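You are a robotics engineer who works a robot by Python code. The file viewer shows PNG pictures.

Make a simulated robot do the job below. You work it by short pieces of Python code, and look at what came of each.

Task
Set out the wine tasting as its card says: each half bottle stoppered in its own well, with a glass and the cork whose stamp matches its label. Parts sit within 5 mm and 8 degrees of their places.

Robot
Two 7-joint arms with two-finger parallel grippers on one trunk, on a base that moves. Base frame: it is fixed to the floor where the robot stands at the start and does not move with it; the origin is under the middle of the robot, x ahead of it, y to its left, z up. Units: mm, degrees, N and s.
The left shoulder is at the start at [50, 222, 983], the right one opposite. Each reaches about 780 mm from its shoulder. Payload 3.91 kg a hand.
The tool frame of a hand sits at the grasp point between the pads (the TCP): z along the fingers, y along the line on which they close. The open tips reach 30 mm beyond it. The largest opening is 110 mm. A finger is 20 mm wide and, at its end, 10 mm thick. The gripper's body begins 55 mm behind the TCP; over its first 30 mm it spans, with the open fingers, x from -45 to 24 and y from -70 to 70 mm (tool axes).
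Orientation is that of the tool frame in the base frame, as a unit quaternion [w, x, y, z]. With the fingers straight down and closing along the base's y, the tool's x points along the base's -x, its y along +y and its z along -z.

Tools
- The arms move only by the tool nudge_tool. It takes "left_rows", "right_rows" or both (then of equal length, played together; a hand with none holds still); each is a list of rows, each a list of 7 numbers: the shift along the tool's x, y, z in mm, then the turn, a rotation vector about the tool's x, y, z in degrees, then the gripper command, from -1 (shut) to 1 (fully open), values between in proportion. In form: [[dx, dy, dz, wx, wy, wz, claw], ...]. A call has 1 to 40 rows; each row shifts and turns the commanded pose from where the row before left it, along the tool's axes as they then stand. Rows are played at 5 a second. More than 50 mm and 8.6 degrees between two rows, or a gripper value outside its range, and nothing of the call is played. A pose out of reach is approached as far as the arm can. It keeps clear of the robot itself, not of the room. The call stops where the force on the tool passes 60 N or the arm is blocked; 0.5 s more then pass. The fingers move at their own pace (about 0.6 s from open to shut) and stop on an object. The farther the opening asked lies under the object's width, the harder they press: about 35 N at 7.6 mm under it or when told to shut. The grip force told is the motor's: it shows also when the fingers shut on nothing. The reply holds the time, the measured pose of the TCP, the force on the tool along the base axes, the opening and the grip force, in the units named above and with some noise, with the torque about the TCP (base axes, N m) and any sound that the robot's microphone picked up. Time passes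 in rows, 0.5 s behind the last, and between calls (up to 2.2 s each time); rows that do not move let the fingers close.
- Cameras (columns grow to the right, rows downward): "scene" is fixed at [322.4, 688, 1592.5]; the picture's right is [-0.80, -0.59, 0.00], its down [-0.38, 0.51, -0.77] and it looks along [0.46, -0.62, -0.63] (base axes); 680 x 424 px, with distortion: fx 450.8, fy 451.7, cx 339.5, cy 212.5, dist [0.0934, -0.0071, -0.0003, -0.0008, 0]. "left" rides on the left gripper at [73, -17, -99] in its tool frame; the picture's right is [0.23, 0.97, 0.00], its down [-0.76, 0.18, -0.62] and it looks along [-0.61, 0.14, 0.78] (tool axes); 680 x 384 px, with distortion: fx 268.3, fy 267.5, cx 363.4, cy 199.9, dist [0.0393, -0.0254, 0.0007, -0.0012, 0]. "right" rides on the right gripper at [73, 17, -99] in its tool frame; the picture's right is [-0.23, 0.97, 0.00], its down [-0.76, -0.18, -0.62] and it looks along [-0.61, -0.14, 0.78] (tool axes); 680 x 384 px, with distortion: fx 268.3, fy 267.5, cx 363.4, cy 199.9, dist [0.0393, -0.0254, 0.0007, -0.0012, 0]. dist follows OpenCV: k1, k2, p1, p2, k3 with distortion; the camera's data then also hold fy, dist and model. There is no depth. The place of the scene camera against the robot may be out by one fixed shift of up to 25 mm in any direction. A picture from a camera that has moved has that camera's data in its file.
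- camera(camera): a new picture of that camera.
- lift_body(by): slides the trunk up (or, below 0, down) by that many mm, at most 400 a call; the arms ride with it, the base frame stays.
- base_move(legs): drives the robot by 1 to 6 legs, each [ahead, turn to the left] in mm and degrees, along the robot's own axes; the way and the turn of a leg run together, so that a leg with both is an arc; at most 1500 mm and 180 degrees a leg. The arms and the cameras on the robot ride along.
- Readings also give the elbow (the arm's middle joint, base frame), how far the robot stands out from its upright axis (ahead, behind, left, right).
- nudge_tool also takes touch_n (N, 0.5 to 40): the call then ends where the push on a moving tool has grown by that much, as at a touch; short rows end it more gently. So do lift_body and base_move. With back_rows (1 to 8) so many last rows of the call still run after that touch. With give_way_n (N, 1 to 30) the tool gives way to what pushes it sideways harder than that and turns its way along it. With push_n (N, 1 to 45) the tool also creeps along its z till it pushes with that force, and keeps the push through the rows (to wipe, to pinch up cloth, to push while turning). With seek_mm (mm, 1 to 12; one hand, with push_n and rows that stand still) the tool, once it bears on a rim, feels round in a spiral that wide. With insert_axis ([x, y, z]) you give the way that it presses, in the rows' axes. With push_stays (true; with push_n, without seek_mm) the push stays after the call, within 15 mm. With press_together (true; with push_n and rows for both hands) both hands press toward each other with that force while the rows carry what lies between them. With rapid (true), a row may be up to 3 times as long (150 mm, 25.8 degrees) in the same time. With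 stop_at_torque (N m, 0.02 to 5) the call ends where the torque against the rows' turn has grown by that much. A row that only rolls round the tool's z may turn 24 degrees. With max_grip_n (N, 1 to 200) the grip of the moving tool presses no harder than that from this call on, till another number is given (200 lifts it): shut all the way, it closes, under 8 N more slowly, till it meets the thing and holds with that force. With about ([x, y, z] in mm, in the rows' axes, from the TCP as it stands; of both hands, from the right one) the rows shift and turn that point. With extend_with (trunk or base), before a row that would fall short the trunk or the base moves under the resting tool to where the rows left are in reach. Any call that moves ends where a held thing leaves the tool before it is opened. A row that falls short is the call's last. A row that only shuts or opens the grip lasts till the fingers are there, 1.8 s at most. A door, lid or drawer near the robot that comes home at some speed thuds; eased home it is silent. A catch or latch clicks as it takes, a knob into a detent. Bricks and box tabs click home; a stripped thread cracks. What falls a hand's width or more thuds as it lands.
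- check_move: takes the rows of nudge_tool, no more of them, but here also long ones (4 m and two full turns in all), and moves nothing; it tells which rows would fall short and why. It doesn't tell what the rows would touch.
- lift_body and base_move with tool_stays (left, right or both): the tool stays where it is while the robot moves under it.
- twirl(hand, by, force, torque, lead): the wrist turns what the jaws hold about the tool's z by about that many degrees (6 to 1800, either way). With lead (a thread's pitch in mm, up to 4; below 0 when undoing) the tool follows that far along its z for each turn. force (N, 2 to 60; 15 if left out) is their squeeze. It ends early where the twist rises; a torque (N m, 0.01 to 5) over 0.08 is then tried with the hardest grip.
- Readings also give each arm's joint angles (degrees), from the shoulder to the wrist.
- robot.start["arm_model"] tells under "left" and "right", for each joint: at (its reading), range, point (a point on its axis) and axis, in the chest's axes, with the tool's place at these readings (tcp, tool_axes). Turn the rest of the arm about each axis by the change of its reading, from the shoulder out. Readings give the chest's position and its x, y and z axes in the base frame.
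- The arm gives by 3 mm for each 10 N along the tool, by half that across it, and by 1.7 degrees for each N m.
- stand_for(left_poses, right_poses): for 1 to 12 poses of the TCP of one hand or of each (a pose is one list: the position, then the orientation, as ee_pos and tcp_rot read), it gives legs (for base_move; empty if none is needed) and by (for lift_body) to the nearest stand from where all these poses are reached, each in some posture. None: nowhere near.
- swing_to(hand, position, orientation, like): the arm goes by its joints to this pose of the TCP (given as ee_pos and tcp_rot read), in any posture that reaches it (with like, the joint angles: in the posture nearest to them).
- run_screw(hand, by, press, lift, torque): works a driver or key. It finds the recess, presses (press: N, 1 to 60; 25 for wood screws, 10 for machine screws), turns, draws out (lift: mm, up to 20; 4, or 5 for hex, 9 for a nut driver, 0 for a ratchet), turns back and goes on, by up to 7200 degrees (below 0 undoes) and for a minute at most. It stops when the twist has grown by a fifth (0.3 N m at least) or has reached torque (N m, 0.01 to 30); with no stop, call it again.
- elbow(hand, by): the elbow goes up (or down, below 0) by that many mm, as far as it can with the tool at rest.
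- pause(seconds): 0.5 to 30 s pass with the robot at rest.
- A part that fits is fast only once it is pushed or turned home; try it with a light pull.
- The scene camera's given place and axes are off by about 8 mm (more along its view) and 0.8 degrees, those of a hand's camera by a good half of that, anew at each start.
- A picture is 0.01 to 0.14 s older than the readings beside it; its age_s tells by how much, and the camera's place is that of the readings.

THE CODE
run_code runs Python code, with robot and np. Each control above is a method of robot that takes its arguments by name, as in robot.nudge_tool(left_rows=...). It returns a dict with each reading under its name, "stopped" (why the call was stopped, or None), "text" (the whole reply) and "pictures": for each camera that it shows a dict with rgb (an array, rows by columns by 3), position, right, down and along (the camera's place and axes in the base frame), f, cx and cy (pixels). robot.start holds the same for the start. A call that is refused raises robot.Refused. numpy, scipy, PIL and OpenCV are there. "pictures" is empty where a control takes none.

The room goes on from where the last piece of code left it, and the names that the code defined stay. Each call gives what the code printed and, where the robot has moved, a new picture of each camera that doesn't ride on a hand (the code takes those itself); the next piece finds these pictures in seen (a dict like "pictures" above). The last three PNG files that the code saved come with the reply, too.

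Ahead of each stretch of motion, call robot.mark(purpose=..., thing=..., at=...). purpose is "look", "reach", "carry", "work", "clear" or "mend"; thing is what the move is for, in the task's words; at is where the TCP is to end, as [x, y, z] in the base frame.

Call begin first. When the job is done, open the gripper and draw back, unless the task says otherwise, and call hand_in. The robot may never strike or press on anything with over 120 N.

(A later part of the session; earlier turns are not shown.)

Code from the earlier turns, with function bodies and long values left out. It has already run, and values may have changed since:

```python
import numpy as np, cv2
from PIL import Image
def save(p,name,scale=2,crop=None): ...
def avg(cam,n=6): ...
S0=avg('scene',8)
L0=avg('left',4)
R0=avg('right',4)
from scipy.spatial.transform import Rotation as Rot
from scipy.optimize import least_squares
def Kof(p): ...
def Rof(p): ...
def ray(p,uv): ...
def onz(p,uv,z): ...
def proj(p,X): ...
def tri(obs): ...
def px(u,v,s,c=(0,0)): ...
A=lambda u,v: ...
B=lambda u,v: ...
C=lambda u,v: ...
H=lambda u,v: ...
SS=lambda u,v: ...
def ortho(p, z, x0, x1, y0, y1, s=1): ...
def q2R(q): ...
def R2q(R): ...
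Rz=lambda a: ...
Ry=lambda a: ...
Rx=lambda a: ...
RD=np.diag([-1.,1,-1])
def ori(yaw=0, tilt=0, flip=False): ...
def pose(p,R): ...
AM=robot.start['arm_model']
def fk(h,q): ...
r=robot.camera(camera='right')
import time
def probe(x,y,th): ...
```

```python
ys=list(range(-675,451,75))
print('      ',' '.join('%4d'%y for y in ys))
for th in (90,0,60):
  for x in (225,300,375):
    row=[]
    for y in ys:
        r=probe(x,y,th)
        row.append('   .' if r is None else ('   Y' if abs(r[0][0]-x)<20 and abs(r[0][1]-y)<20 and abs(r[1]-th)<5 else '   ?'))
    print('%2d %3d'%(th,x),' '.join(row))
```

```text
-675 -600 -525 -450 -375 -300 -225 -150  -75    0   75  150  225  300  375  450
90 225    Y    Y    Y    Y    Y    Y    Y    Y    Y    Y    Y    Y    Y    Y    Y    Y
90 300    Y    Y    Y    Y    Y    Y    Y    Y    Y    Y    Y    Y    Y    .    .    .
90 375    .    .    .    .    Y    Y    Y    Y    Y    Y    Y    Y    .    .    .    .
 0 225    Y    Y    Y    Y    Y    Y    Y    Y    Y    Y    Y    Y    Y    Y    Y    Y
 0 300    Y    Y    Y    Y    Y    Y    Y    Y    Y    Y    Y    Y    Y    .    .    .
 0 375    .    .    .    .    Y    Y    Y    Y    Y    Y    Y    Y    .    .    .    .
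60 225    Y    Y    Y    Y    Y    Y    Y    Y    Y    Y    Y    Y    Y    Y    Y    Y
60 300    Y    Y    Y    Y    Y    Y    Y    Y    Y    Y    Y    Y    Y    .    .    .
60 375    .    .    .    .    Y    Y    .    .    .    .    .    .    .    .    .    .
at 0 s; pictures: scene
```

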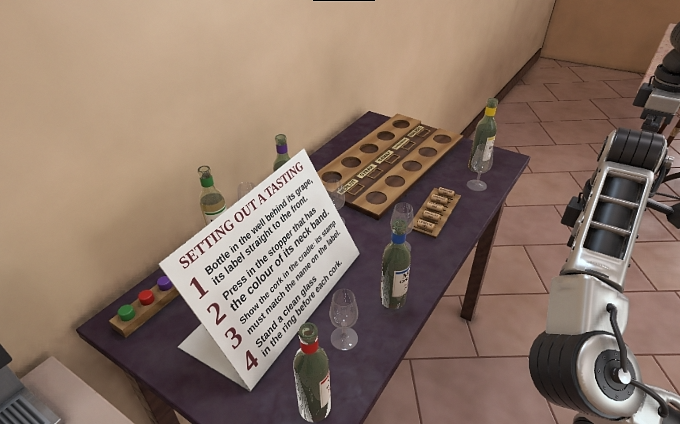

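```python
PICS={'S0':S0,'L0':L0,'R0':R0}
ST={'r':robot.start}
def upd(r,show=True):
    if 'right_ee_pos' in r: ST['r']=r
    if show:
        print('t',r.get('time'),'stopped:',r.get('stopped'))
        for k in ('right_ee_pos','right_tcp_rot','right_ft_force','right_wrist_torque','right_finger_gap','right_grip_force','right_joint angles','right_elbow','robot x, y, heading','chest position'):
            if k in r: print('  ',k,r[k])
    return r
robot.mark(purpose='reach',thing='half bottle with the yellow band',at=[332,-326,1363])
r=robot.lift_body(by=240); print(r['text']); upd(r,False)
PICS['R1']=avg('right',5); PICS['L1']=avg('left',5)
save(PICS['R1']['rgb'][::-1,::-1],'r.png',2.5); save(PICS['L1']['rgb'][::-1,::-1],'l.png',2.5)
```

```text
time: 3.5
left_ee_pos: [336.8, 50.9, 1321.5]
left_tcp_rot: [0.0, -0.001, 1.0, 0.0]
left_ft_force: [0.6, -0.5, 0.0]
left_wrist_torque: [0.0, 0.01, 0.0]
left_finger_gap: 109.7
left_grip_force: 0.1
left_joint angles: [121.8, 19.7, -72.4, 90.4, -56.5, 115.0, -96.7]
left_elbow: [290.0, 303.4, 1380.0]
right_ee_pos: [332.1, -325.9, 1362.0]
right_tcp_rot: [-0.001, 0.0, 1.0, 0.001]
right_ft_force: [-0.3, -1.1, -0.5]
right_wrist_torque: [0.0, 0.0, 0.03]
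right_finger_gap: 110.1
right_grip_force: 0.1
right_joint angles: [-6.8, 133.5, 38.2, 88.9, -43.4, 111.4, -153.8]
right_elbow: [89.2, -432.3, 1435.6]
trunk travel left (down, up): [-465.0, 17.0]
robot x, y, heading: [1.4, 1.8, -0.1]
stands out: [382.0, 293.0, 370.0, 503.0]
chest position: [0.7, 0.9, 1222.2]
chest axes: [[1.0, 0.0, 0.0], [0.0, 1.0, 0.0], [0.0, 0.0, 1.0]]
at 4 s; pictures: scene, r.png, l.png
```

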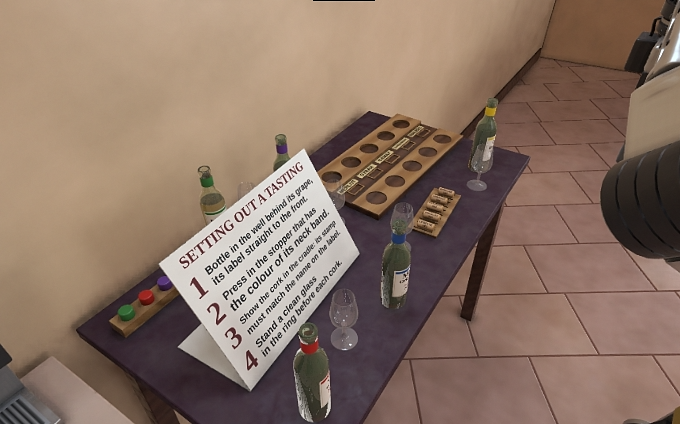

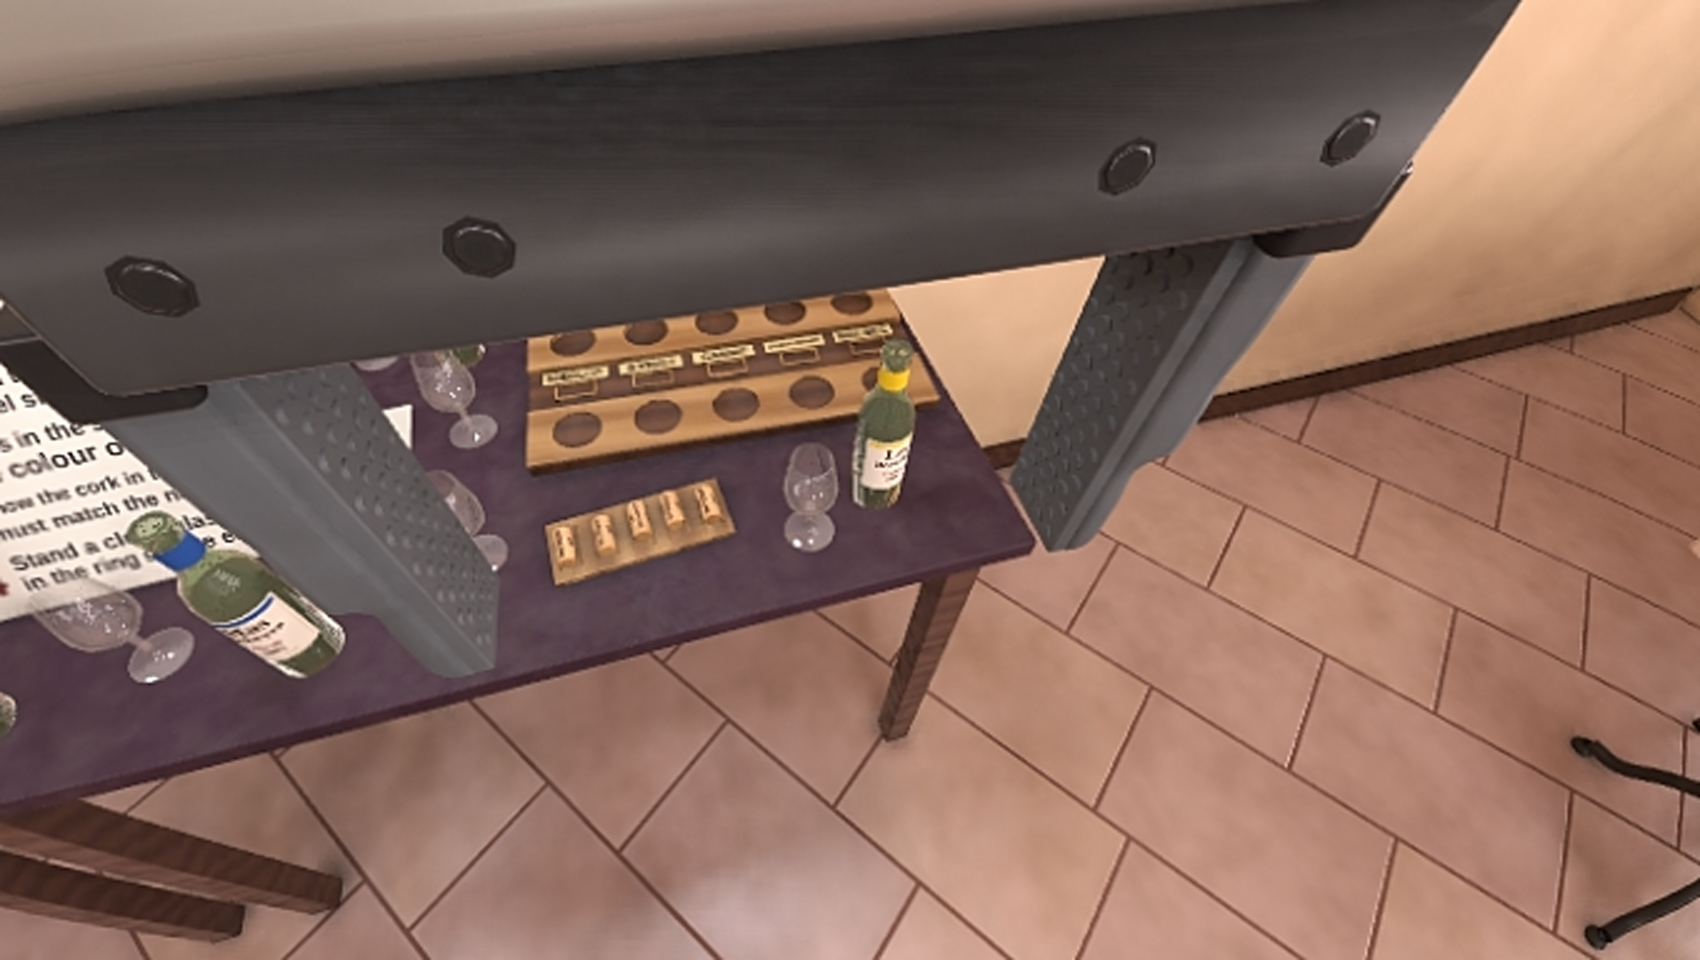

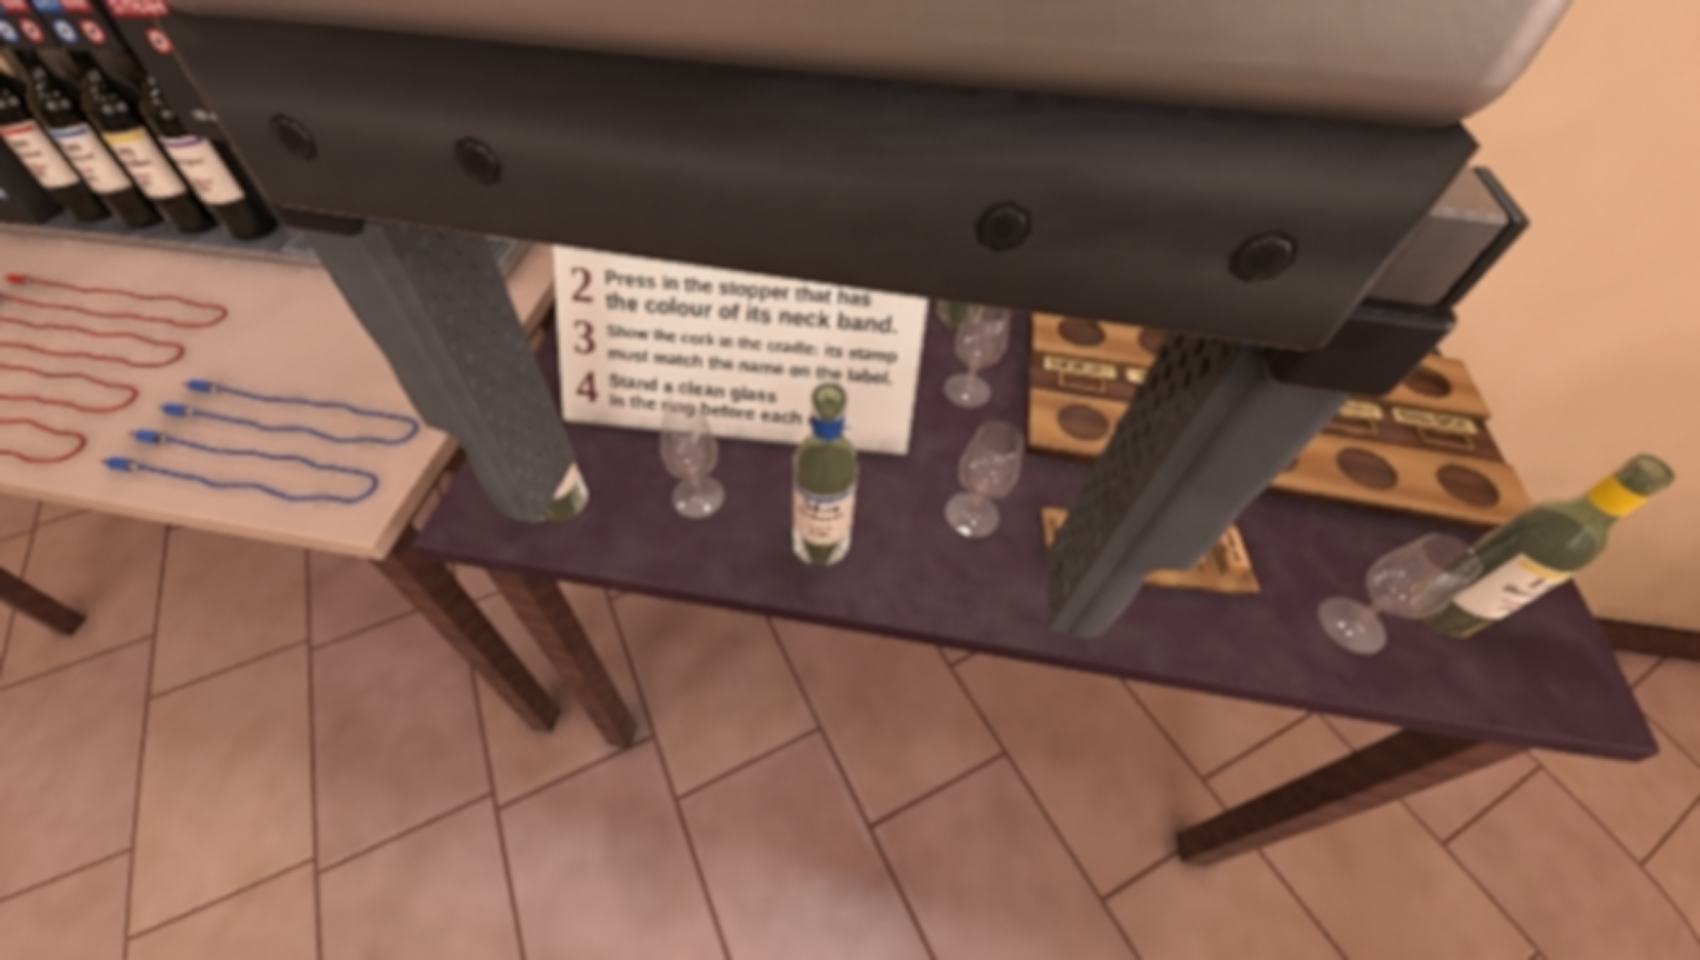

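```python
LIM=np.array(AM['right']['range'])
def ik_scan(h,P,Rt,base,chz=1222,psis=np.arange(-180,180,5)):
    # analytic: returns list of (psi,q,elbow world); psi=0 elbow up, >0 elbow toward the left seen from the shoulder
    Rb=Rz(base[2]); o=np.array([base[0],base[1],chz])
    Pc=Rb.T@(np.array(P,float)-o); Rc=Rb.T@Rt
    sg=1 if h=='left' else -1
    S=np.array([50,222.2*sg,0]); W=Pc-190*Rc[:,2]; d=W-S; D=np.linalg.norm(d)
    a=np.hypot(20,297.6); b=np.hypot(20,288); 
    if D>a+b-1e-6 or D<100: return []
    g=np.arccos((a*a+b*b-D*D)/(2*a*b)); q4=np.pi-g+np.arctan2(20,297.6)+np.arctan2(20,288)
    # offset elbow lies inside of the bend
    def Ryy(t): return Rot.from_rotvec([0,-t,0]).as_matrix()
    E0=np.array([20,0,-297.6]); W0=E0+Ryy(q4)@np.array([-20,0,-288.])
    u0=W0/np.linalg.norm(W0); v0=E0-(E0@u0)*u0; v0/=np.linalg.norm(v0); F0=np.array([u0,v0,np.cross(u0,v0)]).T
    u=d/D; up=np.array([0,0,1.])-u[2]*u; up/=np.linalg.norm(up); lf=np.cross(up,u)
    out=[]
    for psi in psis:
        v=np.cos(np.radians(psi))*up+np.sin(np.radians(psi))*lf
        R3=np.array([u,v,np.cross(u,v)]).T@F0.T
        e=Rot.from_matrix(R3).as_euler('YXZ',degrees=True)
        Rw=(R3@Ryy(q4)).T@Rc@RD.T
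        w=Rot.from_matrix(Rw).as_euler('ZYZ',degrees=True)
        for ee in (e,[e[0]+180,180-e[1],e[2]+180]):
            for ww in (w,[w[0]+180,-w[1],w[2]+180]):
                q=np.array([-ee[0],sg*ee[1],sg*ee[2],np.degrees(q4),sg*ww[0],-ww[1],sg*ww[2]]); q=(q+180)%360-180
                m=np.minimum(q-LIM[:,0],LIM[:,1]-q).min()
                if m>0: out.append((psi,q,o+Rb@(S+R3@E0),m))
    return out
s=ik_scan('right',[332.1,-325.9,1362],ori(),(1.4,1.8,-.1))
for x in s: print(x[0],x[1],x[2], fk('right',x[1])[0])
```

```text
-75 [  -8.7  131.6   42.1   88.9  134.9 -113.4   27.9] [  96.7 -434.3 1424.9] [ 331.3 -327.   139.9]
-75 [  -8.7  131.6   42.1   88.9  -45.1  113.4 -152.1] [  96.7 -434.3 1424.9] [ 331.2 -327.2  140. ]
-70 [  -5.5  134.2   36.1   88.9  137.4 -110.9   25.1] [  87.4 -425.5 1435.5] [ 331.3 -327.   139.9]
-70 [  -5.5  134.2   36.1   88.9  -42.6  110.9 -154.9] [  87.4 -425.5 1435.5] [ 331.2 -327.2  140. ]
-65 [  -2.8  137.1   30.7   88.9  140.  -108.5   22.3] [  79.  -415.6 1445.9] [ 331.3 -327.   139.9]
-65 [  -2.8  137.1   30.7   88.9  -40.   108.5 -157.7] [  79.  -415.6 1445.9] [ 331.2 -327.2  140. ]
-60 [  -0.7  140.2   25.6   88.9  142.6 -106.3   19.3] [  71.5 -404.5 1455.8] [ 331.3 -327.1  139.9]
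-60 [  -0.7  140.2   25.6   88.9  -37.4  106.3 -160.7] [  71.5 -404.5 1455.8] [ 331.2 -327.2  140. ]
-55 [   1.1  143.3   20.9   88.9  145.3 -104.2   16.4] [  64.9 -392.5 1465.3] [ 331.3 -327.1  139.9]
-55 [   1.1  143.3   20.9   88.9  -34.7  104.2 -163.6] [  64.9 -392.5 1465.3] [ 331.3 -327.2  140. ]
-50 [   2.4  146.6   16.5   88.9  148.2 -102.3   13.3] [  59.3 -379.6 1474.1] [ 331.3 -327.1  139.9]
-50 [   2.4  146.6   16.5   88.9  -31.8  102.3 -166.7] [  59.3 -379.6 1474.1] [ 331.3 -327.2  140. ]
35 [ 167.5  -20.3  131.3   88.9 -157.1  -97.4  -44.8] [ 125.7 -131.7 1496.8] [ 331.3 -327.1  139.9]
35 [167.5 -20.3 131.3  88.9  22.9  97.4 135.2] [ 125.7 -131.7 1496.8] [ 331.2 -327.1  140. ]
40 [ 164.6  -22.4  126.6   88.9 -154.   -98.8  -48.1] [ 137.4 -122.  1490. ] [ 331.3 -327.1  139.9]
40 [164.6 -22.4 126.6  88.9  26.   98.8 131.9] [ 137.4 -122.  1490. ] [ 331.2 -327.1  140. ]
at 4 s; pictures: none, as the robot has not moved
```

```python
def down(camaz,tilt=0,taz=None):
    # fingers down, tool x (camera side) toward azimuth camaz; optional tilt of tool z toward azimuth taz (default: away from camera)
    R=Rz(camaz-180)@RD
    if tilt:
        if taz is None: taz=camaz+180
        R=Rz(taz)@Ry(-tilt)@Rz(-taz)@R
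    return R
def tab(name,P,R,base,chz=1222):
    s=[x for x in ik_scan('right',P,R,base,chz) if x[1][5]>0 and -70<x[1][0]<110 and x[1][1]>30]
    if not s: print(name,'NONE'); return
    b=max(s,key=lambda x:x[3])
    print('%-16s psi %4d..%4d n=%d best psi %d m=%.0f'%(name,s[0][0],s[-1][0],len(s),b[0],b[3]),b[1].round(),b[2].round())
base=(348,-230,90)
for az in (180,135,90,-135,-90):
    print('cam az',az)
    for n,P in dict(yel=(683,-520,1015),yelup=(683,-520,1180),blue=(616,95,1015),blueup=(616,95,1180),w3=(993,-378,1030),w3up=(900,-378,1180),w1=(993,-178,1030),w5=(993,-578,1030),pur=(1020,-12,1015)).items():
        tab(n,P,down(az),base)
```

```text
cam az 180
yel              psi   70.. 110 n=9 best psi 85 m=31 [ 81. 107. 103. 113.  90.  84.  51.] [ 849. -285. 1233.]
yelup            psi   70.. 105 n=8 best psi 80 m=17 [ 35. 116. 130. 105.  66.  96.  55.] [ 830. -274. 1334.]
blue             psi -115.. -35 n=16 best psi -100 m=13 [ 57.  70. -57. 131. -97.  98. -33.] [ 845.  -77. 1168.]
blueup           psi -105.. -40 n=14 best psi -75 m=21 [-24. 118.  46. 123. -59.  91. -40.] [ 825. -104. 1357.]
w3               psi  -15.. 125 n=28 best psi 85 m=29 [101.  74.  83.  82.  86.  86. 113.] [ 862. -121. 1236.]
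w3up             psi   35.. 105 n=14 best psi 45 m=7 [ -17.  140. -139.   99.   43.   74.  115.] [ 771. -128. 1436.]
w1               psi -120.. 120 n=45 best psi 70 m=39 [110.  43.  90.  96.  77.  75. 133.] [ 788.   12. 1291.]
w5               psi -160.. 160 n=52 best psi 65 m=23 [ 81. 123. 122.  25.  66.  85. 125.] [ 812. -354. 1239.]
pur              psi -130.. 130 n=48 best psi -70 m=38 [  56.  109.  -74.   78.  -76.   76. -121.] [ 858. -242. 1271.]
cam az 135
yel              psi   70.. 110 n=9 best psi 85 m=31 [ 81. 107. 103. 113.  90.  84.  96.] [ 849. -285. 1233.]
yelup            psi   70.. 105 n=8 best psi 80 m=17 [ 35. 116. 130. 105.  66.  96. 100.] [ 830. -274. 1334.]
blue             psi -115.. -35 n=16 best psi -100 m=13 [ 57.  70. -57. 131. -97.  98.  12.] [ 845.  -77. 1168.]
blueup           psi -105.. -40 n=14 best psi -75 m=21 [-24. 118.  46. 123. -59.  91.   5.] [ 825. -104. 1357.]
w3               psi  -30.. 125 n=26 best psi 90 m=14 [ 89.  75.  91.  82.  90.  90. 158.] [ 862. -121. 1221.]
w3up             psi   35.. 105 n=14 best psi 45 m=7 [ -17.  140. -139.   99.   43.   74.  160.] [ 771. -128. 1436.]
w1               psi -120..  40 n=32 best psi -45 m=11 [ 45. 136. -90.  96. -57.  58. -96.] [ 790. -323. 1365.]
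w5               psi -150.. 125 n=40 best psi -55 m=3 [  82.  144. -119.   25.  -56.   83. -168.] [ 761. -408. 1246.]
pur              psi -130.. 130 n=52 best psi -70 m=38 [ 56. 109. -74.  78. -76.  76. -76.] [ 858. -242. 1271.]
cam az 90
yel              psi   70.. 110 n=9 best psi 85 m=31 [ 81. 107. 103. 113.  90.  84. 141.] [ 849. -285. 1233.]
yelup            psi   70.. 105 n=8 best psi 80 m=17 [ 35. 116. 130. 105.  66.  96. 145.] [ 830. -274. 1334.]
blue             psi -115.. -35 n=16 best psi -100 m=13 [ 57.  70. -57. 131. -97.  98.  57.] [ 845.  -77. 1168.]
blueup           psi -105.. -40 n=14 best psi -75 m=21 [-24. 118.  46. 123. -59.  91.  50.] [ 825. -104. 1357.]
w3               psi  -30.. 125 n=31 best psi 55 m=20 [ -23.  114. -127.   82.   63.   67. -152.] [ 849. -150. 1323.]
w3up             psi   35..  80 n=10 best psi 45 m=7 [ -17.  140. -139.   99.   43.   74. -155.] [ 771. -128. 1436.]
w1               psi -120.. 120 n=48 best psi 70 m=35 [ 110.   43.   90.   96.   77.   75. -137.] [ 788.   12. 1291.]
w5               psi -160.. 160 n=52 best psi 65 m=23 [  81.  123.  122.   25.   66.   85. -145.] [ 812. -354. 1239.]
pur              psi -130.. 130 n=52 best psi 60 m=43 [ 110.   34.  104.   78.   67.   70. -106.] [ 752.   44. 1298.]
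cam az -135
yel              psi   70.. 110 n=9 best psi 85 m=31 [ 81. 107. 103. 113.  90.  84.   6.] [ 849. -285. 1233.]
yelup            psi   70.. 105 n=8 best psi 80 m=17 [ 35. 116. 130. 105.  66.  96.  10.] [ 830. -274. 1334.]
blue             psi -115.. -35 n=16 best psi -100 m=13 [ 57.  70. -57. 131. -97.  98. -78.] [ 845.  -77. 1168.]
blueup           psi -105.. -40 n=14 best psi -75 m=21 [-24. 118.  46. 123. -59.  91. -85.] [ 825. -104. 1357.]
w3               psi  -30.. 125 n=31 best psi 85 m=29 [101.  74.  83.  82.  86.  86.  68.] [ 862. -121. 1236.]
w3up             psi   35.. 105 n=14 best psi 45 m=7 [ -17.  140. -139.   99.   43.   74.   70.] [ 771. -128. 1436.]
w1               psi  -40.. 120 n=33 best psi 70 m=40 [110.  43.  90.  96.  77.  75.  88.] [ 788.   12. 1291.]
w5               psi -160.. 160 n=52 best psi 65 m=23 [ 81. 123. 122.  25.  66.  85.  80.] [ 812. -354. 1239.]
pur              psi -125.. 130 n=46 best psi 60 m=43 [110.  34. 104.  78.  67.  70. 119.] [ 752.   44. 1298.]
cam az -90
yel              psi   70.. 110 n=9 best psi 85 m=31 [ 81. 107. 103. 113.  90.  84. -39.] [ 849. -285. 1233.]
yelup            psi   70.. 105 n=8 best psi 80 m=17 [ 35. 116. 130. 105.  66.  96. -35.] [ 830. -274. 1334.]
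blue             psi -115.. -35 n=16 best psi -100 m=13 [  57.   70.  -57.  131.  -97.   98. -123.] [ 845.  -77. 1168.]
blueup           psi -105.. -40 n=14 best psi -75 m=21 [ -24.  118.   46.  123.  -59.   91. -130.] [ 825. -104. 1357.]
w3               psi  -30.. 125 n=31 best psi 85 m=29 [101.  74.  83.  82.  86.  86.  23.] [ 862. -121. 1236.]
w3up             psi   35.. 105 n=14 best psi 45 m=7 [ -17.  140. -139.   99.   43.   74.   25.] [ 771. -128. 1436.]
w1               psi -120.. 120 n=48 best psi 70 m=40 [110.  43.  90.  96.  77.  75.  43.] [ 788.   12. 1291.]
w5               psi -160.. 160 n=52 best psi 65 m=23 [ 81. 123. 122.  25.  66.  85.  35.] [ 812. -354. 1239.]
pur              psi -130.. 130 n=52 best psi 60 m=43 [110.  34. 104.  78.  67.  70.  74.] [ 752.   44. 1298.]
at 4 s; pictures: none, as the robot has not moved
```

```python
robot.mark(purpose='reach',thing='half bottle with the yellow band',at=[670,-326,1362])
r=robot.base_move(legs=[[338,0]]); print(r['text']); upd(r,False); print(r['pictures'].keys())
PICS['R2']=avg('right',6); PICS['L2']=avg('left',4); PICS['S2']=avg('scene',2)
save(PICS['R2']['rgb'][::-1,::-1],'r.png',2.5); save(PICS['L2']['rgb'][::-1,::-1],'l.png',2.5)
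```

```text
time: 5.8
left_ee_pos: [674.7, 51.1, 1322.1]
left_tcp_rot: [0.0, 0.001, 1.0, 0.0]
left_ft_force: [-0.3, 0.9, -0.1]
left_wrist_torque: [0.05, -0.02, -0.03]
left_finger_gap: 109.7
left_grip_force: 0.0
left_joint angles: [121.9, 19.6, -72.4, 90.2, -56.5, 115.1, -96.8]
left_elbow: [628.9, 300.9, 1380.3]
right_ee_pos: [669.8, -326.8, 1363.3]
right_tcp_rot: [0.0, 0.001, 1.0, 0.001]
right_ft_force: [-0.3, -0.5, 0.5]
right_wrist_torque: [0.0, -0.03, -0.01]
right_finger_gap: 110.1
right_grip_force: 0.0
right_joint angles: [-6.8, 133.6, 38.2, 88.8, -43.3, 111.5, -153.8]
right_elbow: [432.6, -429.7, 1436.5]
trunk travel left (down, up): [-465.0, 17.0]
robot x, y, heading: [342.2, 0.9, -0.1]
stands out: [381.0, 293.0, 370.0, 502.0]
chest position: [337.8, 0.4, 1222.9]
chest axes: [[1.0, -0.0016, 0.001], [0.0016, 1.0, 0.0], [-0.001, 0.0, 1.0]]
dict_keys([])
at 6 s; pictures: scene, r.png, l.png
```

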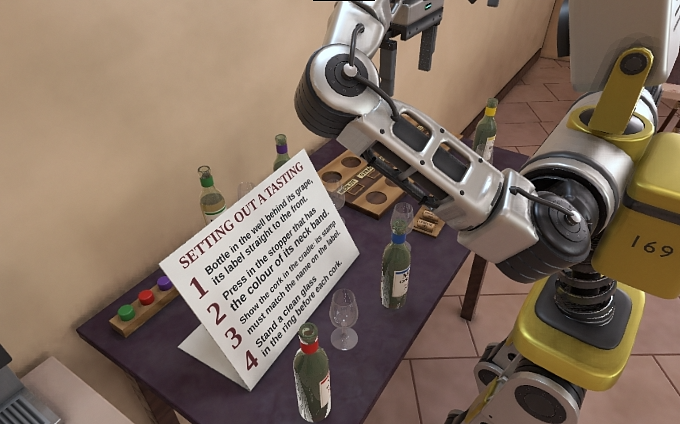

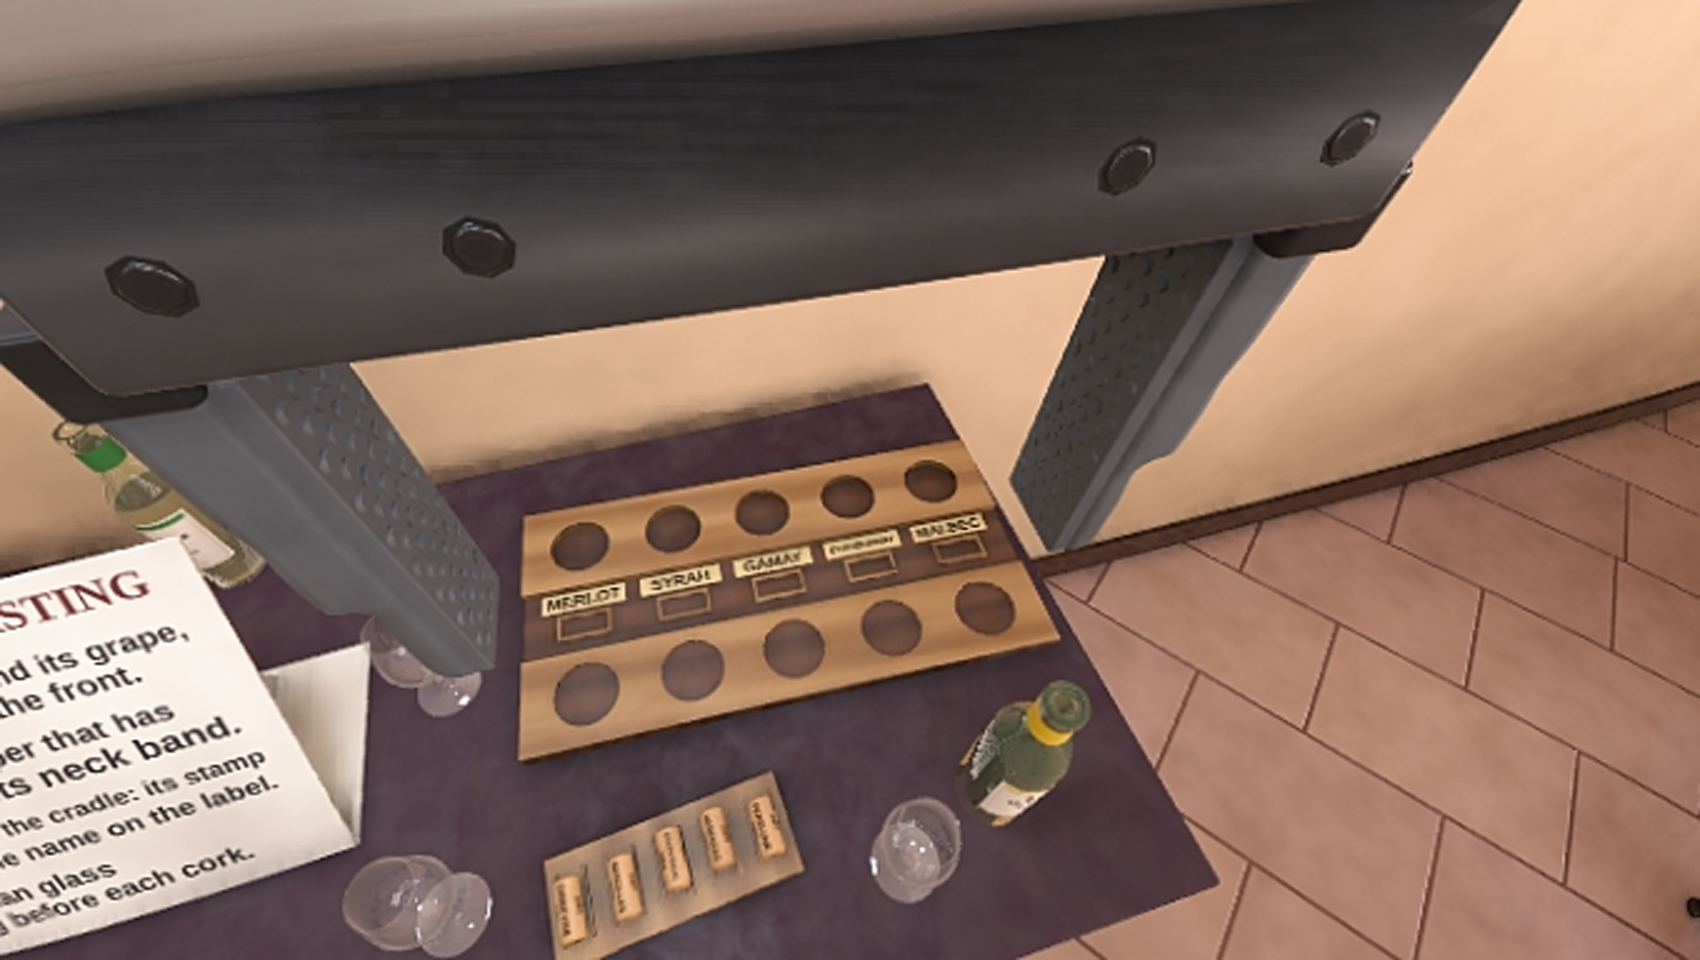

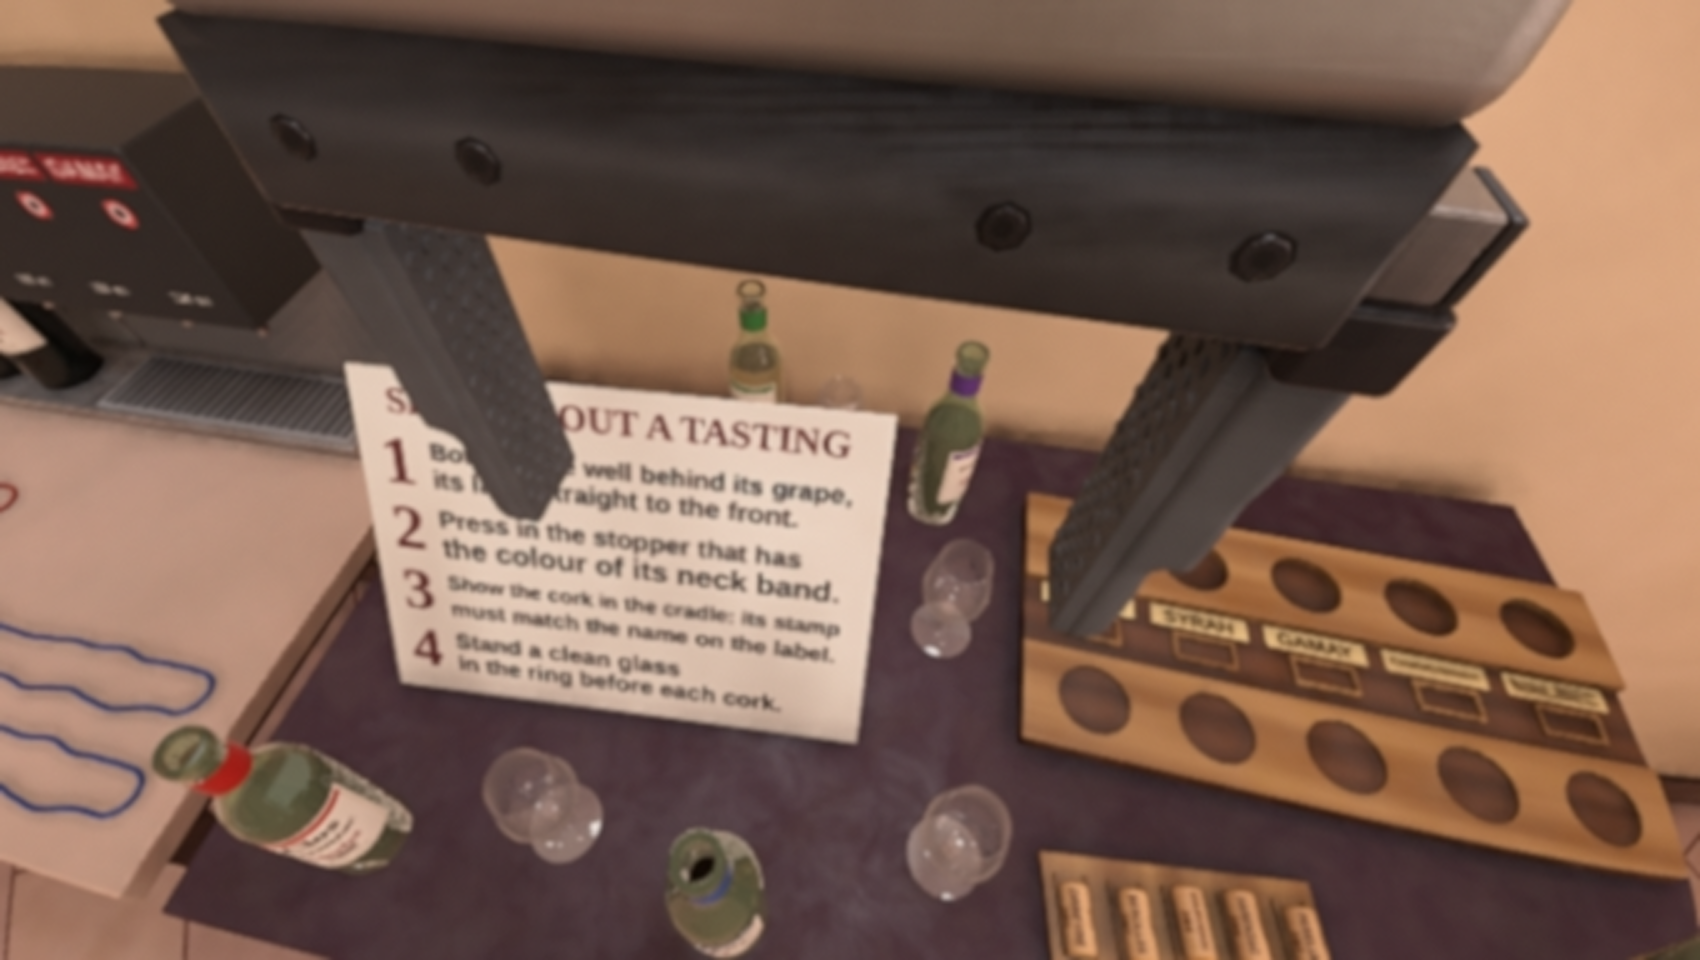

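```python
def F(u,v,s=2.5): 
    a=px(u,v,s); return np.array([679-a[0],383-a[1]])
P=PICS
OBS={
'yel':{'R1':F(897,351),'R2':F(1066,704),'L1':F(1650,469),'S0':A(1278,40)},
'blue':{'R1':F(150,527),'L1':F(829,396),'L2':F(699,862),'S0':B(778,205)},
'red':{'L2':F(186,753),'S0':B(231,840)},
'green':{'R2':F(71,436),'L2':F(751,290),'S0':C(805,293)},
'pur':{'L2':F(972,352),'S0':C(1264,103)},
'w1':{'R2':F(579,545),'L1':F(1081,331),'S0':A(153,573)},
'w2':{'R2':F(673,528),'S0':A(287,470)},
'w3':{'R2':F(761,511),'R1':F(716,321),'L2':F(1306,584),'S0':A(413,374)},
'w4':{'R2':F(847,496),'R1':F(785,312),'L2':F(1421,606),'S0':A(531,285)},
'w5':{'R2':F(930,480),'R1':F(851,302),'L2':F(1537,627),'S0':A(638,203)},
'r1':{'R2':F(586,693),'R1':F(576,429),'L2':F(1094,699),'L1':F(1083,422),'S0':A(465,718)},
'r2':{'R2':F(692,670),'R1':F(657,416),'L2':F(1217,727),'S0':A(595,602)},
'r3':{'R2':F(793,648),'R1':F(736,404),'L2':F(1347,756),'S0':A(714,496)},
'r4':{'R2':F(891,627),'R1':F(811,392),'L2':F(1478,784),'L1':F(1367,468),'S0':A(825,398)},
'r5':{'R2':F(985,607),'L2':F(1605,808),'L1':F(1468,484),'S0':A(925,307)},
'g3':{'R0':H(707,462),'R1':F(809,530),'L0':H(108,388),'L1':F(1352,624),'S0':A(1168,632)},
'g1':{'R1':F(160,654),'L0':H(827,499),'L1':F(698,497),'L2':F(565,822),'S0':B(446,890)},
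'g2':{'R2':F(454,914),'L0':H(534,485),'L1':F(972,514),'L2':F(943,858)},
'g4':{'R1':F(473,430),'R2':F(449,690),'L1':F(967,389),'L2':F(941,629)},
'tc3':{'R1':F(1033,543),'R2':F(1218,883),'L1':F(1657,748),'S0':SS(1325,393)},
'tc2':{'R2':F(928,383),'L2':F(1511,506),'S0':SS(922,278)},
'tc4':{'L1':F(415,543),'L2':F(163,911)},
'trayFR':{'R0':H(786,462),'R1':F(735,534),'R2':F(803,870),'L0':H(212,421),'S0':A(1057,703)},
'trayBL':{'R1':F(545,522),'R2':F(544,860),'L1':F(1042,510),'L2':F(1040,852)},
'cardTR':{'R2':F(177,538),'L2':F(897,414),'S0':C(1406,172)},
'cardTL':{'L2':F(345,363),'S0':C(533,864)},
'cardBR':{'R2':F(358,843),'L1':F(908,453),'L2':F(857,743),'S0':SS(899,634)},
'cardBL':{'L1':F(563,419),'L2':F(400,683),'S0':SS(627,977)},
'leg':{'R0':H(632,208),'R1':F(893,741),'L0':H(350,98),'L1':F(1190,862)},
}
def corr(p,d):
    q=dict(p); Rc=Rof(p); q['position']=np.array(p['position'])+Rc@d[:3]; Rn=Rc@Rot.from_rotvec(np.radians(d[3:6])).as_matrix()
    q['right'],q['down'],q['along']=Rn.T; return q
names=[n for n in OBS if n!='leg']
X0=np.array([tri([(P[k],uv) for k,uv in OBS[n].items()])[0] for n in names])
def res(x):
    cs={'R':x[0:6],'L':x[6:12],'S':x[12:18]}; Q={k:corr(P[k],cs[k[0]]) for k in ('R0','R1','R2','L0','L1','L2','S0')}
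    X=x[18:].reshape(-1,3); out=[x[0:3]/3,x[3:6]/.3,x[6:9]/3,x[9:12]/.3,x[12:15]/12,x[15:18]/.6]
    for n,Xn in zip(names,X):
        for k,uv in OBS[n].items(): out.append((proj(Q[k],Xn)[0]-uv)/.5)
    return np.concatenate(out)
sol=least_squares(res,np.r_[np.zeros(18),X0.ravel()],loss='soft_l1')
print(sol.x[:18].reshape(3,6).round(2).tolist(),np.sqrt(np.mean(sol.fun[18:]**2))*.5)
PT=dict(zip(names,sol.x[18:].reshape(-1,3)))
for n in names: print(n,PT[n])
CAL={'R':sol.x[0:6],'L':sol.x[6:12],'S':sol.x[12:18]}
```

```text
[[0.48, 0.92, 8.76, -0.03, 0.15, -0.15], [0.53, -1.96, -4.45, -0.34, 0.54, 0.15], [-7.35, -14.08, -11.82, -0.4, -0.79, 0.46]] 0.36956781634542446
yel [ 703.7 -511.8 1025.4]
blue [ 640.7   94.3 1028.1]
red [ 626.   389.1 1028.6]
green [1099.   192.5 1028.6]
pur [1056.7  -16.2 1028.8]
w1 [1021.6 -174.4  830.9]
w2 [1022.8 -274.8  828.5]
w3 [1021.8 -374.   829.6]
w4 [1020.9 -474.1  828.8]
w5 [1021.2 -574.   828.4]
r1 [ 861.  -173.7  825.2]
r2 [ 860.5 -273.   825.1]
r3 [ 860.1 -373.2  824.4]
r4 [ 860.1 -473.6  823. ]
r5 [ 860.7 -574.8  821.6]
g3 [ 668.2 -424.4  799.6]
g1 [667.5 244.3 803.7]
g2 [713.9 -59.4 800.7]
g4 [905.5 -40.9 805.8]
tc3 [ 596.6 -667.7  798.7]
tc2 [1205.5 -645.7  791.9]
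tc4 [538.7 515.6 810.1]
trayFR [ 679.7 -339.   807.6]
trayBL [ 734.  -132.   810.6]
cardTR [ 930.7   36.2 1066.8]
cardTL [ 889.8  454.  1068.9]
cardBR [783.1  21.4 805.2]
cardBL [739.1 440.8 810. ]
at 6 s; pictures: none, as the robot has not moved
```

```python
def show(p,crop,s,name,rot=False,marks=None):
    im=p['rgb'][crop[1]:crop[3],crop[0]:crop[2]]
    im=cv2.resize(im,None,fx=s,fy=s,interpolation=cv2.INTER_CUBIC)
    if marks is not None:
        for m in np.atleast_2d(marks):
            c=((m-np.array(crop[:2])+.5)*s-.5)
            if np.all(np.abs(c)<1e4): cv2.circle(im,(int(round(c[0]*16)),int(round(c[1]*16))),16,(0,255,255),-1,cv2.LINE_AA,4)
    if rot: im=im[::-1,::-1]
    Image.fromarray(np.ascontiguousarray(im)).save(name)
ims=[]
for k in ('R0','R1','R2'):
    o=ortho(corr(P[k],CAL['R']),0,200,1400,-1500,700,0.4); ims.append(o)
for k in ('L0','L1','S0'):
    o=ortho(corr(P[k],CAL[k[0]]),0,200,1400,-1500,700,0.4); ims.append(o)
Image.fromarray(np.hstack([np.vstack(ims[:3]),np.vstack(ims[3:])])).save('o.png')
groups={'w':['w1','w2','w3','w4','w5'],'r':['r1','r2','r3','r4','r5'],'t':['tc2','tc3','tc4','cardBL','cardBR'],'g':['g1','g2','g3','g4'],'b':['yel','blue','red','green','pur']}
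def shift(p,d,c=(340,0)):
    q=dict(p); Rm=Rz(d[2]); c3=np.array([c[0],c[1],0.])
    q['position']=Rm@(np.array(p['position'])-c3)+c3+np.array([d[0],d[1],0])
    for k in ('right','down','along'): q[k]=Rm@np.array(p[k])
    return q
for sb in (0.01,10):
    def res(x):
        cs={'R':x[0:6],'L':x[6:12],'S':x[12:18]}; Q={k:corr(P[k],cs[k[0]]) for k in ('R0','R1','R2','L0','L1','L2','S0')}
        for k in ('R2','L2'): Q[k]=shift(Q[k],x[18:21])
        X=dict(zip(names,x[21:].reshape(-1,3))); out=[x[0:3]/3,x[3:6]/.3,x[6:9]/3,x[9:12]/.3,x[12:15]/12,x[15:18]/.6,x[18:21]/[sb,sb,sb/10]]
        for n in names:
            for k,uv in OBS[n].items(): out.append((proj(Q[k],X[n])[0]-uv)/.5)
        for g in groups.values():
            z=np.array([X[n][2] for n in g]); out.append((z-z.mean())/.5)
        return np.concatenate(out)
    sol=least_squares(res,np.r_[np.zeros(21),X0.ravel()],loss='soft_l1')
    print(sol.x[:18].reshape(3,6).round(2).tolist(),sol.x[18:21].round(2).tolist(),sol.cost)
    PT=dict(zip(names,sol.x[21:].reshape(-1,3)))
    print({n:PT[n].round(1).tolist() for n in ('yel','w1','w5','r1','r5','tc3','g3')})
```

```text
[[-0.14, 1.34, 7.94, -0.04, -0.03, -0.26], [1.21, -2.16, -3.89, -0.22, 0.28, 0.0], [-9.81, -9.66, -10.79, -0.16, -0.59, 0.33]] [0.0, -0.0, -0.0] 50.6194498256372
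{'yel': [703.3, -514.3, 1026.7], 'w1': [1021.3, -177.5, 830.4], 'w5': [1020.2, -577.0, 830.4], 'r1': [860.5, -176.6, 825.1], 'r5': [859.1, -576.7, 825.0], 'tc3': [595.2, -668.5, 804.3], 'g3': [667.0, -426.6, 801.5]}
[[-1.31, 1.29, 8.41, -0.08, -0.15, -0.02], [2.45, -1.68, -3.08, -0.34, 0.2, 0.21], [-19.88, -9.6, -15.53, -0.19, -0.38, 0.55]] [4.14, -0.73, -0.11] 46.34914886409796
{'yel': [706.5, -518.8, 1022.7], 'w1': [1030.2, -180.8, 824.6], 'w5': [1026.3, -583.8, 824.6], 'r1': [867.6, -179.0, 819.1], 'r5': [863.7, -582.4, 819.1], 'tc3': [596.9, -673.7, 797.9], 'g3': [670.8, -430.5, 796.1]}
at 6 s; pictures: o.png
```

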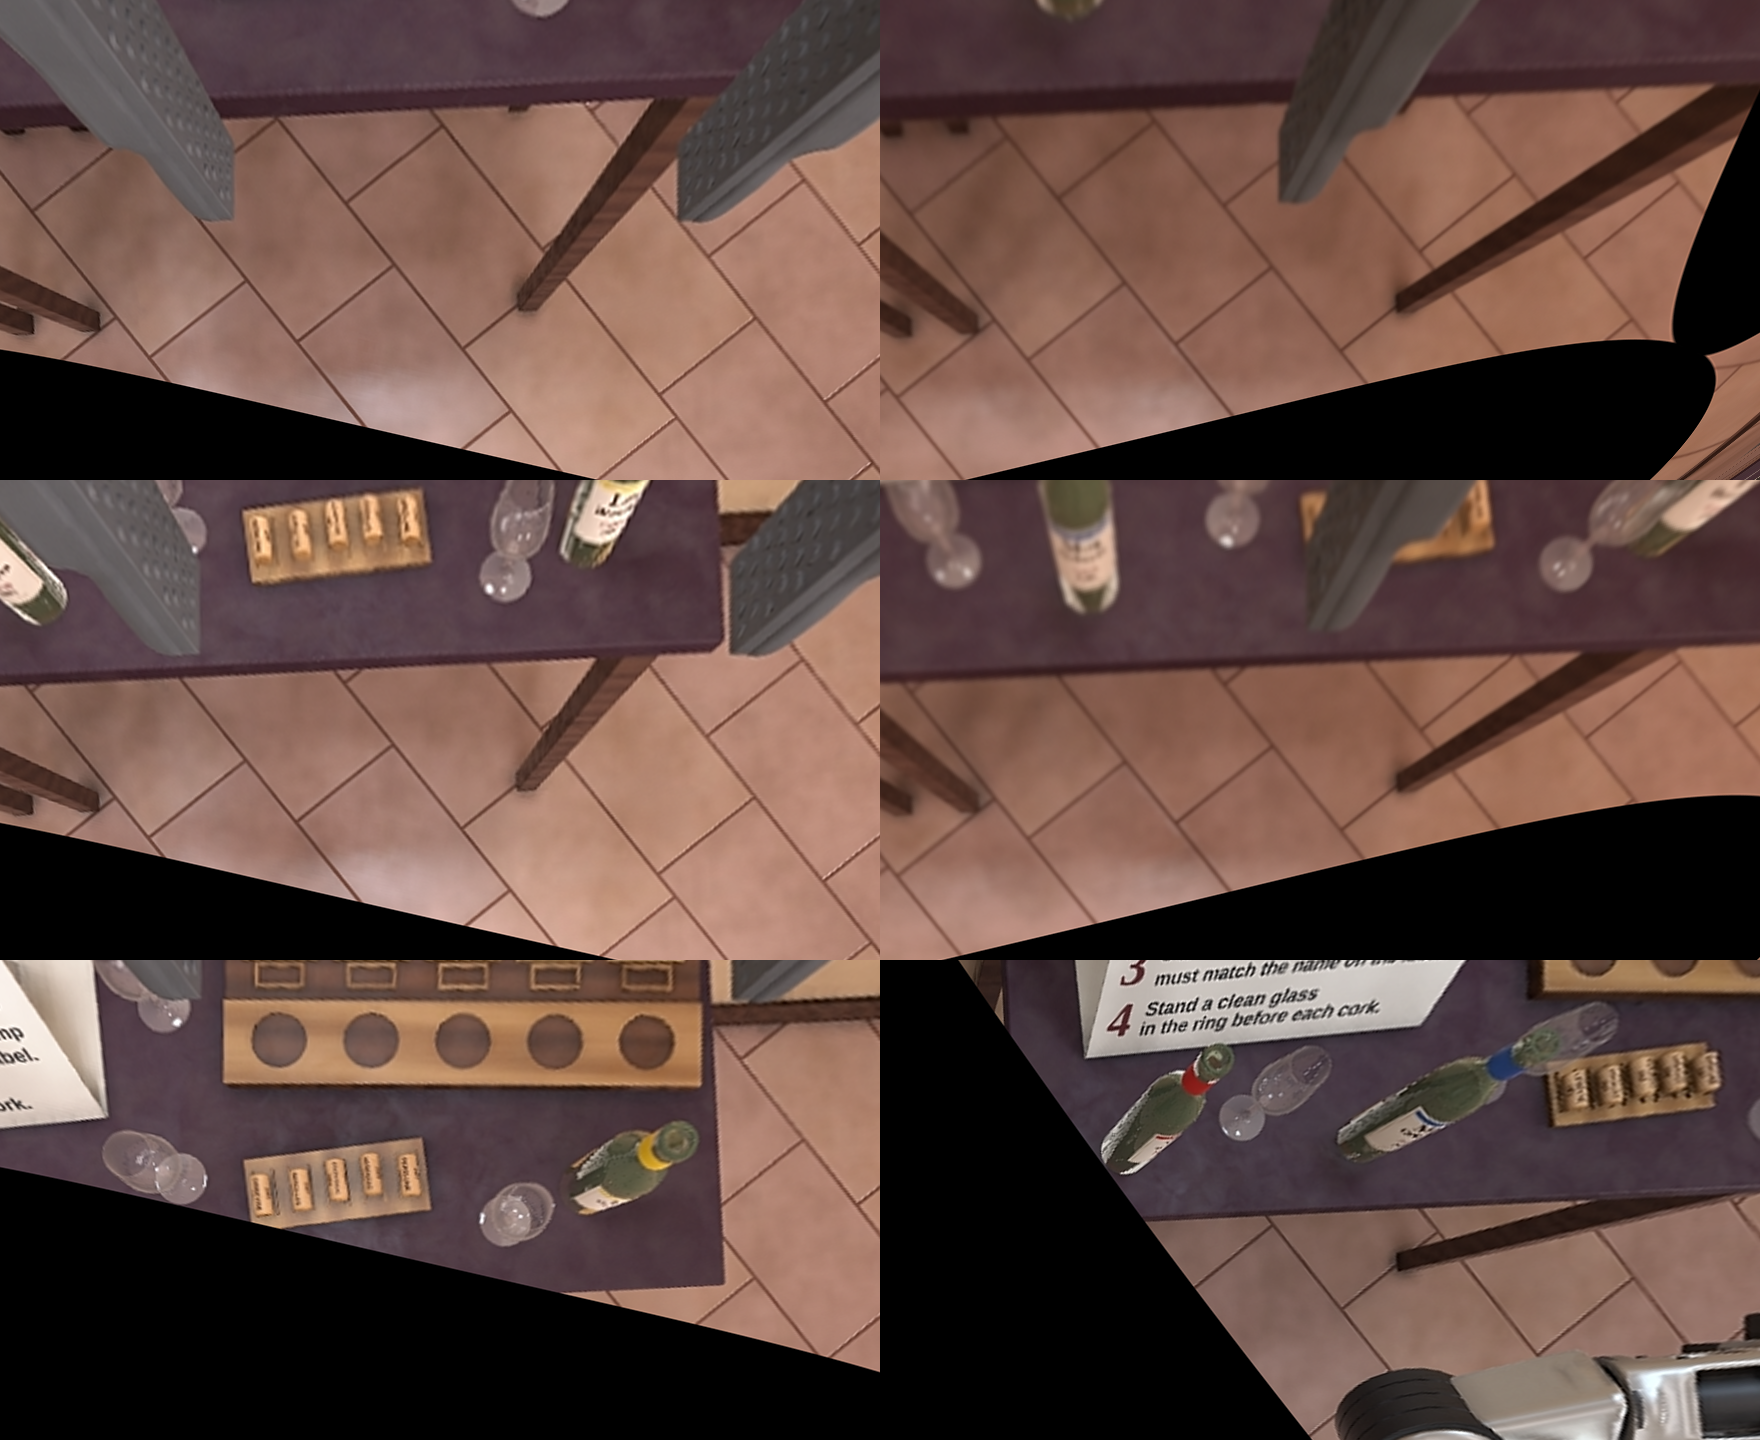

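```python
from scipy.spatial.transform import Slerp
from scipy.ndimage import gaussian_filter1d
# nominal mount from paired readings
def mount(pairs):
    Rs=[];ts=[]
    for p,pos,q in pairs:
        Rt=q2R(q); Rs.append(Rt.T@Rof(p)); ts.append(Rt.T@(p['position']-np.array(pos)))
    return Rot.from_matrix(Rs).mean().as_matrix(),np.mean(ts,0),np.std(ts,0)
print(mount([(P['R0'],[332.5,-326.5,1123.0],[-.001,0,1,.001]),(P['R1'],[332.1,-325.9,1362],[-.001,0,1,.001]),(P['R2'],[669.8,-326.8,1363.3],[0,.001,1,.001])]))
ps=[robot.camera(camera='right')['pictures']['right'] for i in range(12)]
print(np.std([p['position'] for p in ps],0).round(2).tolist(), np.std([p['along'] for p in ps],0).round(4).tolist())
print([p['position'].tolist() for p in ps[:4]])
base=(340,0,0)
for n,Pp,R in [('look',(610,-450,1110),down(150)),('above',(703,-514,1075),down(150)),('grasp',(703,-514,1010),down(150)),('grasp',(703,-514,1010),down(120)),('up',(703,-514,1170),down(120))]: tab(n,Pp,R,base)
for th in (20,30,40,50):
    tab('w3 %d'%th,(1021,-377,1030),down(120),(340,0,th))
```

```text
(array([[-0.2, -0.8, -0.6],
       [ 1. , -0.2, -0.1],
       [ 0. , -0.6,  0.8]]), array([ 73.3,  17.8, -99. ]), array([1.2, 0.5, 0.6]))
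[0.0, 0.0, 0.0] [0.0, 0.0, 0.0]
[[595.0, -309.0, 1461.6], [595.0, -309.0, 1461.6], [595.0, -309.0, 1461.6], [595.0, -309.0, 1461.6]]
look             psi -110.. -35 n=15 best psi -80 m=24 [  46.  113.  -42.  120.  -73.   88. -136.] [ 326. -502. 1304.]
above            psi -115.. -25 n=19 best psi -80 m=26 [  -5.  101.    2.   94.  -79.   87. -146.] [ 415. -514. 1279.]
grasp            psi -125.. -20 n=22 best psi -85 m=27 [ -36.   92.   30.   94.  -89.   84. -145.] [ 416. -519. 1228.]
grasp            psi -125.. -10 n=24 best psi -70 m=42 [ -14.  103.   -1.   94.  -79.   73. -116.] [ 425. -513. 1279.]
up               psi -105.. -25 n=17 best psi -65 m=27 [  -2.  120.   -3.   88.  -60.   86. -123.] [ 416. -481. 1369.]
w3 20 NONE
w3 30            psi -160.. 160 n=60 best psi -75 m=30 [ 103.   69. -116.   38.  -76.   85. -123.] [ 735. -343. 1241.]
w3 40            psi -165.. 165 n=65 best psi -50 m=40 [ -24.  106.  -13.   46.  -53.   75. -127.] [ 744. -327. 1283.]
w3 50            psi -165.. 165 n=55 best psi -50 m=40 [  28.  107.  -67.   48.  -53.   74. -130.] [ 748. -311. 1286.]
at 6 s; pictures: none, as the robot has not moved
```

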